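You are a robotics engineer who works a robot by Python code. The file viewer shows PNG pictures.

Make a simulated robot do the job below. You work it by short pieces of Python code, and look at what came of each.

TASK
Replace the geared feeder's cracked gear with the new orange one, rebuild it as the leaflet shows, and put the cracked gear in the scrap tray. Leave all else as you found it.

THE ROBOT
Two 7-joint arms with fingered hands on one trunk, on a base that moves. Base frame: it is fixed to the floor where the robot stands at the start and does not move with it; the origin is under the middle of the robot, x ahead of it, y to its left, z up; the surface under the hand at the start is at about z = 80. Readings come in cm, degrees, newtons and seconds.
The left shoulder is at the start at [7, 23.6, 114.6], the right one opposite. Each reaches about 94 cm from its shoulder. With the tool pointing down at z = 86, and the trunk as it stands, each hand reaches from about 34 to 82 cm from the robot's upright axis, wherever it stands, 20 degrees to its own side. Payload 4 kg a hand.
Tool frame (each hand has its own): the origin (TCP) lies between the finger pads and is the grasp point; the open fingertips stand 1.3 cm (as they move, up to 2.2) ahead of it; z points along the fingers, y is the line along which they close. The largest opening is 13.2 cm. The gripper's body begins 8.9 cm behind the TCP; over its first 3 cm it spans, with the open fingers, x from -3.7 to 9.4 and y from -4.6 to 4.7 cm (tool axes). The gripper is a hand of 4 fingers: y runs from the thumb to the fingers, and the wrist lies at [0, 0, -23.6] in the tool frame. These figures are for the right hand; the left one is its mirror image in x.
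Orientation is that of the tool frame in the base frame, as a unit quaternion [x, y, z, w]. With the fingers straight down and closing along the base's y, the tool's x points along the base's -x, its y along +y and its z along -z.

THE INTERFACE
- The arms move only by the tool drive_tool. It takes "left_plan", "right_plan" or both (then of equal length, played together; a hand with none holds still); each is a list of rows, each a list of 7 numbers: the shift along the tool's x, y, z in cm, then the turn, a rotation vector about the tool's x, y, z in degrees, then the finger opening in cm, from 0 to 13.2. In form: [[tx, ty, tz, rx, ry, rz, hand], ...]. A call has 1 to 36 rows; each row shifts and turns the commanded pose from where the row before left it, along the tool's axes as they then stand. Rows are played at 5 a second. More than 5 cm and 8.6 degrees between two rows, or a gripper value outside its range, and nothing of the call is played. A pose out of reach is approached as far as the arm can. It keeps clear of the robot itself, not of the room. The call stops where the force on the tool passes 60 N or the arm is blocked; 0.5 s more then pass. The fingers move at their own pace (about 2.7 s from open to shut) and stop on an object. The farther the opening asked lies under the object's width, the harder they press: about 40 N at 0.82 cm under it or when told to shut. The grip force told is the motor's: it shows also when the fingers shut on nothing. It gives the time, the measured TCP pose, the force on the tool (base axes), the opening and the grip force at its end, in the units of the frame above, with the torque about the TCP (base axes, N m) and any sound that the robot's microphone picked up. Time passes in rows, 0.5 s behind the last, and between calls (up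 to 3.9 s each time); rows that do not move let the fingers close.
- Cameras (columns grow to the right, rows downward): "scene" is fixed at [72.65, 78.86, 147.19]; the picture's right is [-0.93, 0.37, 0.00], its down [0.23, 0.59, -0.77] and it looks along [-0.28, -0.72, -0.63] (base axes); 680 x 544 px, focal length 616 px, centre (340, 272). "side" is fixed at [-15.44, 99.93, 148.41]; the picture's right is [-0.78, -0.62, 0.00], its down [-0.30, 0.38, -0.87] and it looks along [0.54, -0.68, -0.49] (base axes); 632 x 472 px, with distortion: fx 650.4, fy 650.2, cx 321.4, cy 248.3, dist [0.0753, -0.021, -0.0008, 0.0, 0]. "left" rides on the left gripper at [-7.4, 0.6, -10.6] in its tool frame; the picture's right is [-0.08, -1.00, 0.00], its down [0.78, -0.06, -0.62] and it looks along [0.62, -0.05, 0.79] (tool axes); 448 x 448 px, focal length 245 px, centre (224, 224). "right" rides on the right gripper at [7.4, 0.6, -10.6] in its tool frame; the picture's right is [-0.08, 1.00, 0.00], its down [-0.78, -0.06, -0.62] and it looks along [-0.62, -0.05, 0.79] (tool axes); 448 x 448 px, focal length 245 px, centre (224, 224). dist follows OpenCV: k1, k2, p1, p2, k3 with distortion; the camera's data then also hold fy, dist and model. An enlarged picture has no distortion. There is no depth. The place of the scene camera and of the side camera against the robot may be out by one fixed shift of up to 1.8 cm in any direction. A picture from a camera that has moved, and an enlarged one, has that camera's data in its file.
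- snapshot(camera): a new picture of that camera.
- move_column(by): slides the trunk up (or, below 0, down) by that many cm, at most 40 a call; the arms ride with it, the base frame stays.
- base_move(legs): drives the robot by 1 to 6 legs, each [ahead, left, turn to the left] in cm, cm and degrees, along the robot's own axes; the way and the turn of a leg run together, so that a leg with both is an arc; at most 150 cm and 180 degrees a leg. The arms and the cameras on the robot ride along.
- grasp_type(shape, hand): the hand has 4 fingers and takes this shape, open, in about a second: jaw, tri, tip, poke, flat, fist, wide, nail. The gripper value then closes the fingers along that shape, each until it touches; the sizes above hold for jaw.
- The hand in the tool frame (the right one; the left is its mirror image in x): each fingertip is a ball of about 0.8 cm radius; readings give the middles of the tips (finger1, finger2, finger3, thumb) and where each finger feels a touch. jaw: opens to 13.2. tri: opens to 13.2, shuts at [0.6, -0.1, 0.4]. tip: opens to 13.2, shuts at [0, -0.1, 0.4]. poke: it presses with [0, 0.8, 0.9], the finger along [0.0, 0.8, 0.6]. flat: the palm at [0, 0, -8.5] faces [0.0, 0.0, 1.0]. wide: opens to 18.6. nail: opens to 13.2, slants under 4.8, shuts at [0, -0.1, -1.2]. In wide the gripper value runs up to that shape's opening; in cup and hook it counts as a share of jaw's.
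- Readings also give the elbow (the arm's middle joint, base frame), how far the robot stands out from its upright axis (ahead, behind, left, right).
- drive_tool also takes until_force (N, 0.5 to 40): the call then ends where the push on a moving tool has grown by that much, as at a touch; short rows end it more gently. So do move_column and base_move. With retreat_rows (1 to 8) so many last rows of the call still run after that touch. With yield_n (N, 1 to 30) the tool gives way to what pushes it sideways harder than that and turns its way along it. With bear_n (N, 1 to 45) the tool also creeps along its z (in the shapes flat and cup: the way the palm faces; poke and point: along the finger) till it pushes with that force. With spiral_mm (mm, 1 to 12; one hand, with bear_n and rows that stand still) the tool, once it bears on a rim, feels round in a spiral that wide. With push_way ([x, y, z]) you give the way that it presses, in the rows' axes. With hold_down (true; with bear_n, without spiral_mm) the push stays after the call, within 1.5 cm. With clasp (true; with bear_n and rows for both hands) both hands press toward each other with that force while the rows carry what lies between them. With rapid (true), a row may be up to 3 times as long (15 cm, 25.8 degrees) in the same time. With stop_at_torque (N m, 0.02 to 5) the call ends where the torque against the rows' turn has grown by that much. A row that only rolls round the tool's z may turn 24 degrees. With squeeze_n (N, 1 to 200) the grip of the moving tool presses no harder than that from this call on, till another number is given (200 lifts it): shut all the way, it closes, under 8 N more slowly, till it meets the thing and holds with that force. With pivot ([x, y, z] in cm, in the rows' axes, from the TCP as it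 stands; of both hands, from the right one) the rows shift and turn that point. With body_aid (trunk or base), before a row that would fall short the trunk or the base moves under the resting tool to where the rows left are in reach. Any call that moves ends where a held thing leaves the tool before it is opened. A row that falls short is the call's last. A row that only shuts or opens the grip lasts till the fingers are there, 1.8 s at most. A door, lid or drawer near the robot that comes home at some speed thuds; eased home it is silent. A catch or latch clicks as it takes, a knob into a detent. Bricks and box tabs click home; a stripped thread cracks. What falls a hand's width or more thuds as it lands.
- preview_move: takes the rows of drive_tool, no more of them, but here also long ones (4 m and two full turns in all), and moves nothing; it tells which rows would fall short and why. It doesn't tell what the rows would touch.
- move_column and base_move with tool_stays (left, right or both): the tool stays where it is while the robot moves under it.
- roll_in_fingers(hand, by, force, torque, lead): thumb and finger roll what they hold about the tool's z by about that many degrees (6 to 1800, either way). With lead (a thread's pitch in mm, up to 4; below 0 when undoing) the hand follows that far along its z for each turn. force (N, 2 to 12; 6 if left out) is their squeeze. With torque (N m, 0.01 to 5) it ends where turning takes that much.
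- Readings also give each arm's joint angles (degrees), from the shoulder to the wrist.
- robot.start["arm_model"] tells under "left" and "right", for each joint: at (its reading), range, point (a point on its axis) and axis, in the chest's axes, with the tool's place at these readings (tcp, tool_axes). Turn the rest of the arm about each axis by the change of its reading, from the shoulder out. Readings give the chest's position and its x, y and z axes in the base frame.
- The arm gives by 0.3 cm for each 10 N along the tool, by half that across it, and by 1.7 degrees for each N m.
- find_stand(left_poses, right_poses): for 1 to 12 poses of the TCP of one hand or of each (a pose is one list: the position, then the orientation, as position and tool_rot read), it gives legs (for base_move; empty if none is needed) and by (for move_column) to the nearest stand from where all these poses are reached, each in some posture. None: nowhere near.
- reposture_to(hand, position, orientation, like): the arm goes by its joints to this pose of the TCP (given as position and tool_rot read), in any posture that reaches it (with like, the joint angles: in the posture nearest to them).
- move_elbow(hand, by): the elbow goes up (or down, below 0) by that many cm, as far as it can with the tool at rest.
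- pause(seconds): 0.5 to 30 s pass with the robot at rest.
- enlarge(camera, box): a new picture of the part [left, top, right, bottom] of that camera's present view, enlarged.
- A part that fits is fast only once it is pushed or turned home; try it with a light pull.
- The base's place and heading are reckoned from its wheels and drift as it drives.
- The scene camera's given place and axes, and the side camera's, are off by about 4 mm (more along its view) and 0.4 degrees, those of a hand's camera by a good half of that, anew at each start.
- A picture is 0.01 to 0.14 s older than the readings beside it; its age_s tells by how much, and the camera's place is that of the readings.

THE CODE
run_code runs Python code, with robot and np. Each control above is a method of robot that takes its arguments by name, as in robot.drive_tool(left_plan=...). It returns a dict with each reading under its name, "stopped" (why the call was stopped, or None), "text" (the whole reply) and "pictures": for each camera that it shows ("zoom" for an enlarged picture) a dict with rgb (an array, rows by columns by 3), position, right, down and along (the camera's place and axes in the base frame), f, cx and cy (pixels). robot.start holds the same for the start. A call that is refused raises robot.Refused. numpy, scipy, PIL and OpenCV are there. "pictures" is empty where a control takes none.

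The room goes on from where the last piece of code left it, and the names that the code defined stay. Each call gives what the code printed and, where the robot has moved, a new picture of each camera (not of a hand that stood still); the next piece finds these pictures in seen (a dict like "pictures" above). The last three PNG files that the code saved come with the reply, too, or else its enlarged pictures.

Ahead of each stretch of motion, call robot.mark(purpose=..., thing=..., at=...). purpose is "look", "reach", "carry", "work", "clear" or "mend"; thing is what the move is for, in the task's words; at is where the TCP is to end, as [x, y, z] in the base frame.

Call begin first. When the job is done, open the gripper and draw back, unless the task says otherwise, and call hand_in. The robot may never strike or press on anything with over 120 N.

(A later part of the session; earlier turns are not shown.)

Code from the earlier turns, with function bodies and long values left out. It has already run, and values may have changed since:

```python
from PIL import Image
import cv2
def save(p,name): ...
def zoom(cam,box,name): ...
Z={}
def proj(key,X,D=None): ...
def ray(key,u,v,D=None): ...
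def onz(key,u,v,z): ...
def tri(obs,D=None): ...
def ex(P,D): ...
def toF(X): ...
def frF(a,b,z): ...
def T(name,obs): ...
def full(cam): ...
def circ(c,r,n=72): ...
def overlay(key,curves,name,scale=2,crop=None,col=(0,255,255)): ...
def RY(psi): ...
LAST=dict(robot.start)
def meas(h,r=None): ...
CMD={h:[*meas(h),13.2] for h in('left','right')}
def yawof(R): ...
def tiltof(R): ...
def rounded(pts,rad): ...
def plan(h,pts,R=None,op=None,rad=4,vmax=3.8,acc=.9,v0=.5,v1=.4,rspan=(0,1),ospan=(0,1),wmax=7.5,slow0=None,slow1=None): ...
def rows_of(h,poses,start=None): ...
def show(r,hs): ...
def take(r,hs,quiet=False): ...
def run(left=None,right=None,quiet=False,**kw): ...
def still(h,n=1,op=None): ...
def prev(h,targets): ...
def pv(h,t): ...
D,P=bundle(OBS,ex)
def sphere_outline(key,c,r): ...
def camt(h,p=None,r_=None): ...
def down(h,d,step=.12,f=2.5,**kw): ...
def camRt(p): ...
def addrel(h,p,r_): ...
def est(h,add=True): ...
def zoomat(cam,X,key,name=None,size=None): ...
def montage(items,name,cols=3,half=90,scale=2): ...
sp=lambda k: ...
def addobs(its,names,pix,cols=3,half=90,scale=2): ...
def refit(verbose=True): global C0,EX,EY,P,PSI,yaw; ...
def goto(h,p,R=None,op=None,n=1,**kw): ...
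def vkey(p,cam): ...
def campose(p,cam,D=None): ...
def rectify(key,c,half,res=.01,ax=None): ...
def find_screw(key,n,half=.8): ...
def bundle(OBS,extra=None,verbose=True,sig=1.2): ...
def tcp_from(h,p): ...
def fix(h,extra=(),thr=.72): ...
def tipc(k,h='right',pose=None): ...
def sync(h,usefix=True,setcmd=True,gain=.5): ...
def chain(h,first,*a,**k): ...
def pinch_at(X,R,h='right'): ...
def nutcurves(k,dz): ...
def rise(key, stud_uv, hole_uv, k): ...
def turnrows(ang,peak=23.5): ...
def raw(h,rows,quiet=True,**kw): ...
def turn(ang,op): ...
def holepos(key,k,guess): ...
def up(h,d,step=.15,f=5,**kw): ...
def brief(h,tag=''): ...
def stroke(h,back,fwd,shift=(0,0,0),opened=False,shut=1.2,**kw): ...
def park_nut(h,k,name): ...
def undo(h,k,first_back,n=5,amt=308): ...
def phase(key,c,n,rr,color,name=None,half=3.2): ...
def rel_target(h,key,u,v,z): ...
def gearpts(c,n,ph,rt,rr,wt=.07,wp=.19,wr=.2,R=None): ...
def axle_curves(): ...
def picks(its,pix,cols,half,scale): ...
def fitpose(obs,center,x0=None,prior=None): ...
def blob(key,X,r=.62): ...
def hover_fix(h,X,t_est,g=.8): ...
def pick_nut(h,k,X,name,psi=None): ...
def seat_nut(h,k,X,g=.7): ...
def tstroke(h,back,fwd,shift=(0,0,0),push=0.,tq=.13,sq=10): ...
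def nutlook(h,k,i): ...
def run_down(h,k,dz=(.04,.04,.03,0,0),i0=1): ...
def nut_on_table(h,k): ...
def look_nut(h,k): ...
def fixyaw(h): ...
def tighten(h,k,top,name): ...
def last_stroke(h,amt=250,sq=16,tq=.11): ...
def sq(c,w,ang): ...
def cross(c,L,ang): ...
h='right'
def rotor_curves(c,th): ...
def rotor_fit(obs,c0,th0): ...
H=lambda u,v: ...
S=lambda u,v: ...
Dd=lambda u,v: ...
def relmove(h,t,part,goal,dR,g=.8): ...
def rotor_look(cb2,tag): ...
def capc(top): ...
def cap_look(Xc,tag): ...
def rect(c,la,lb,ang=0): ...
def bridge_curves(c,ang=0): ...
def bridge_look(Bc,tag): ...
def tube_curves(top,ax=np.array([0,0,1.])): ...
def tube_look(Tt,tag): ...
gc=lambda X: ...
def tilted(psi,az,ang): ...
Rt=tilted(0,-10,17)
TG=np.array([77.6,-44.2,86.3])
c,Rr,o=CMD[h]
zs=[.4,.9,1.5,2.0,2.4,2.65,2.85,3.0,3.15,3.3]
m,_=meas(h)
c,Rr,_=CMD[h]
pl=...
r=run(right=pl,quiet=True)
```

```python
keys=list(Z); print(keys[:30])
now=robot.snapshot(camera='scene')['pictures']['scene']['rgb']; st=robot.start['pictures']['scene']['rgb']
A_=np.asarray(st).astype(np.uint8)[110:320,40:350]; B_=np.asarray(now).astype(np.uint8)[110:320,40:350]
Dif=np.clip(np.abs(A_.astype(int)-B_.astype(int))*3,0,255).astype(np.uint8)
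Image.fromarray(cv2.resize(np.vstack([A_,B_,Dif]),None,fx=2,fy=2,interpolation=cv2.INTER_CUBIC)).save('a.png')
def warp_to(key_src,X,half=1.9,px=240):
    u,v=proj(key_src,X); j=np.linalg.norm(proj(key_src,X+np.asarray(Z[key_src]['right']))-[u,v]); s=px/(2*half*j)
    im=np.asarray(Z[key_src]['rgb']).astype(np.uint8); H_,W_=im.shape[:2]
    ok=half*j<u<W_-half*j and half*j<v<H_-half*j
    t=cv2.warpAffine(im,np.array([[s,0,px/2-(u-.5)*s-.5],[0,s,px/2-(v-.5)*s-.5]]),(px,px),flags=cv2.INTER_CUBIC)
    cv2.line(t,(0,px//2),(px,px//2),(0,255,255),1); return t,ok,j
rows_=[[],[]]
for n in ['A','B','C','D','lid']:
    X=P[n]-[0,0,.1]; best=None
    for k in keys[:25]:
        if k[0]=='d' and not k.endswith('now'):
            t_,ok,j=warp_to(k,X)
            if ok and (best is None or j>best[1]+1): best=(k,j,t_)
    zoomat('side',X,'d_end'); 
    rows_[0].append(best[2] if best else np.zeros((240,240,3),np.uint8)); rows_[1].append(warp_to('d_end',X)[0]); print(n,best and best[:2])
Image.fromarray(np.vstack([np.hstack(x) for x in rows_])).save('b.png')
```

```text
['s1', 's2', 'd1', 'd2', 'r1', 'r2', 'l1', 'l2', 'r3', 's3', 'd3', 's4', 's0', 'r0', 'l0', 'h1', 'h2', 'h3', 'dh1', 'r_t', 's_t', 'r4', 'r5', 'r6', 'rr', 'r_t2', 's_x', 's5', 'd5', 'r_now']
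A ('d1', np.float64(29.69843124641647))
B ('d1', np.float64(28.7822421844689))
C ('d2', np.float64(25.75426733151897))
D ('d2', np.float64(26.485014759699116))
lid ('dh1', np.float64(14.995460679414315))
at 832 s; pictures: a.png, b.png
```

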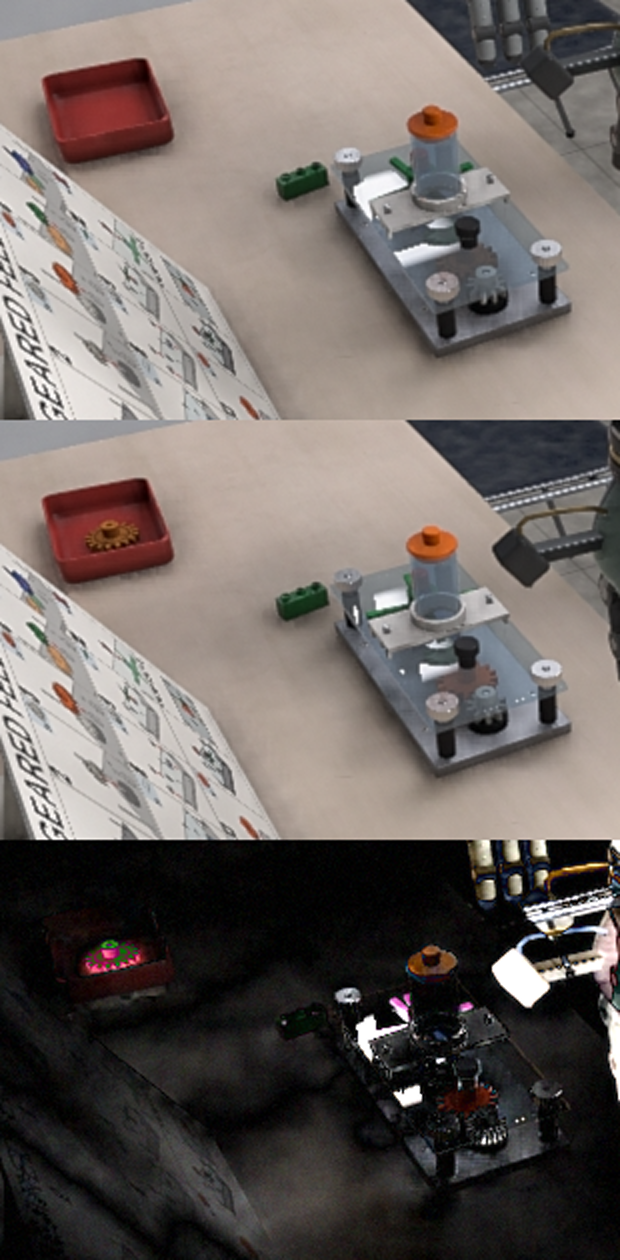

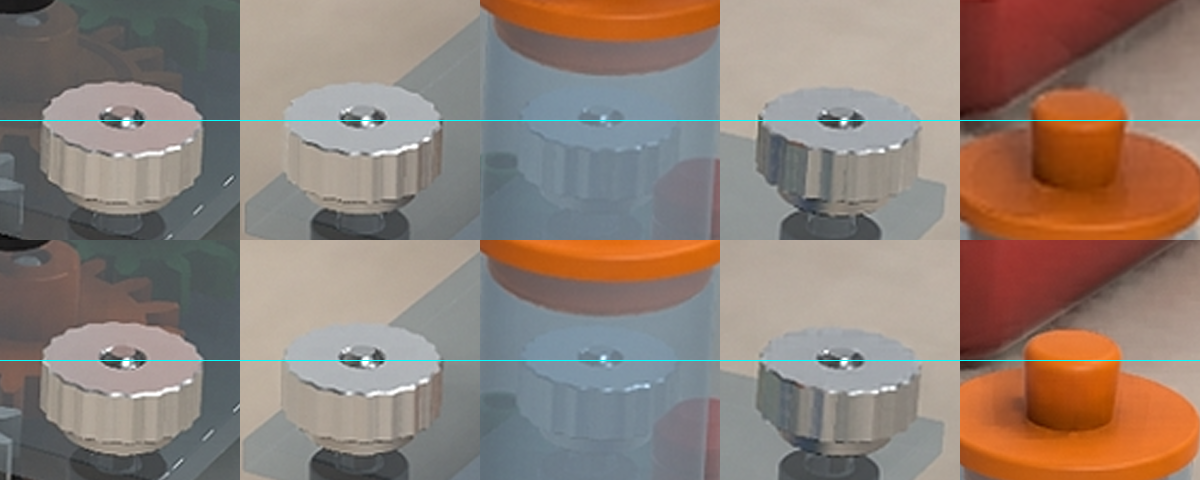

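Request:
hand_in()

```text
Handed in.
```

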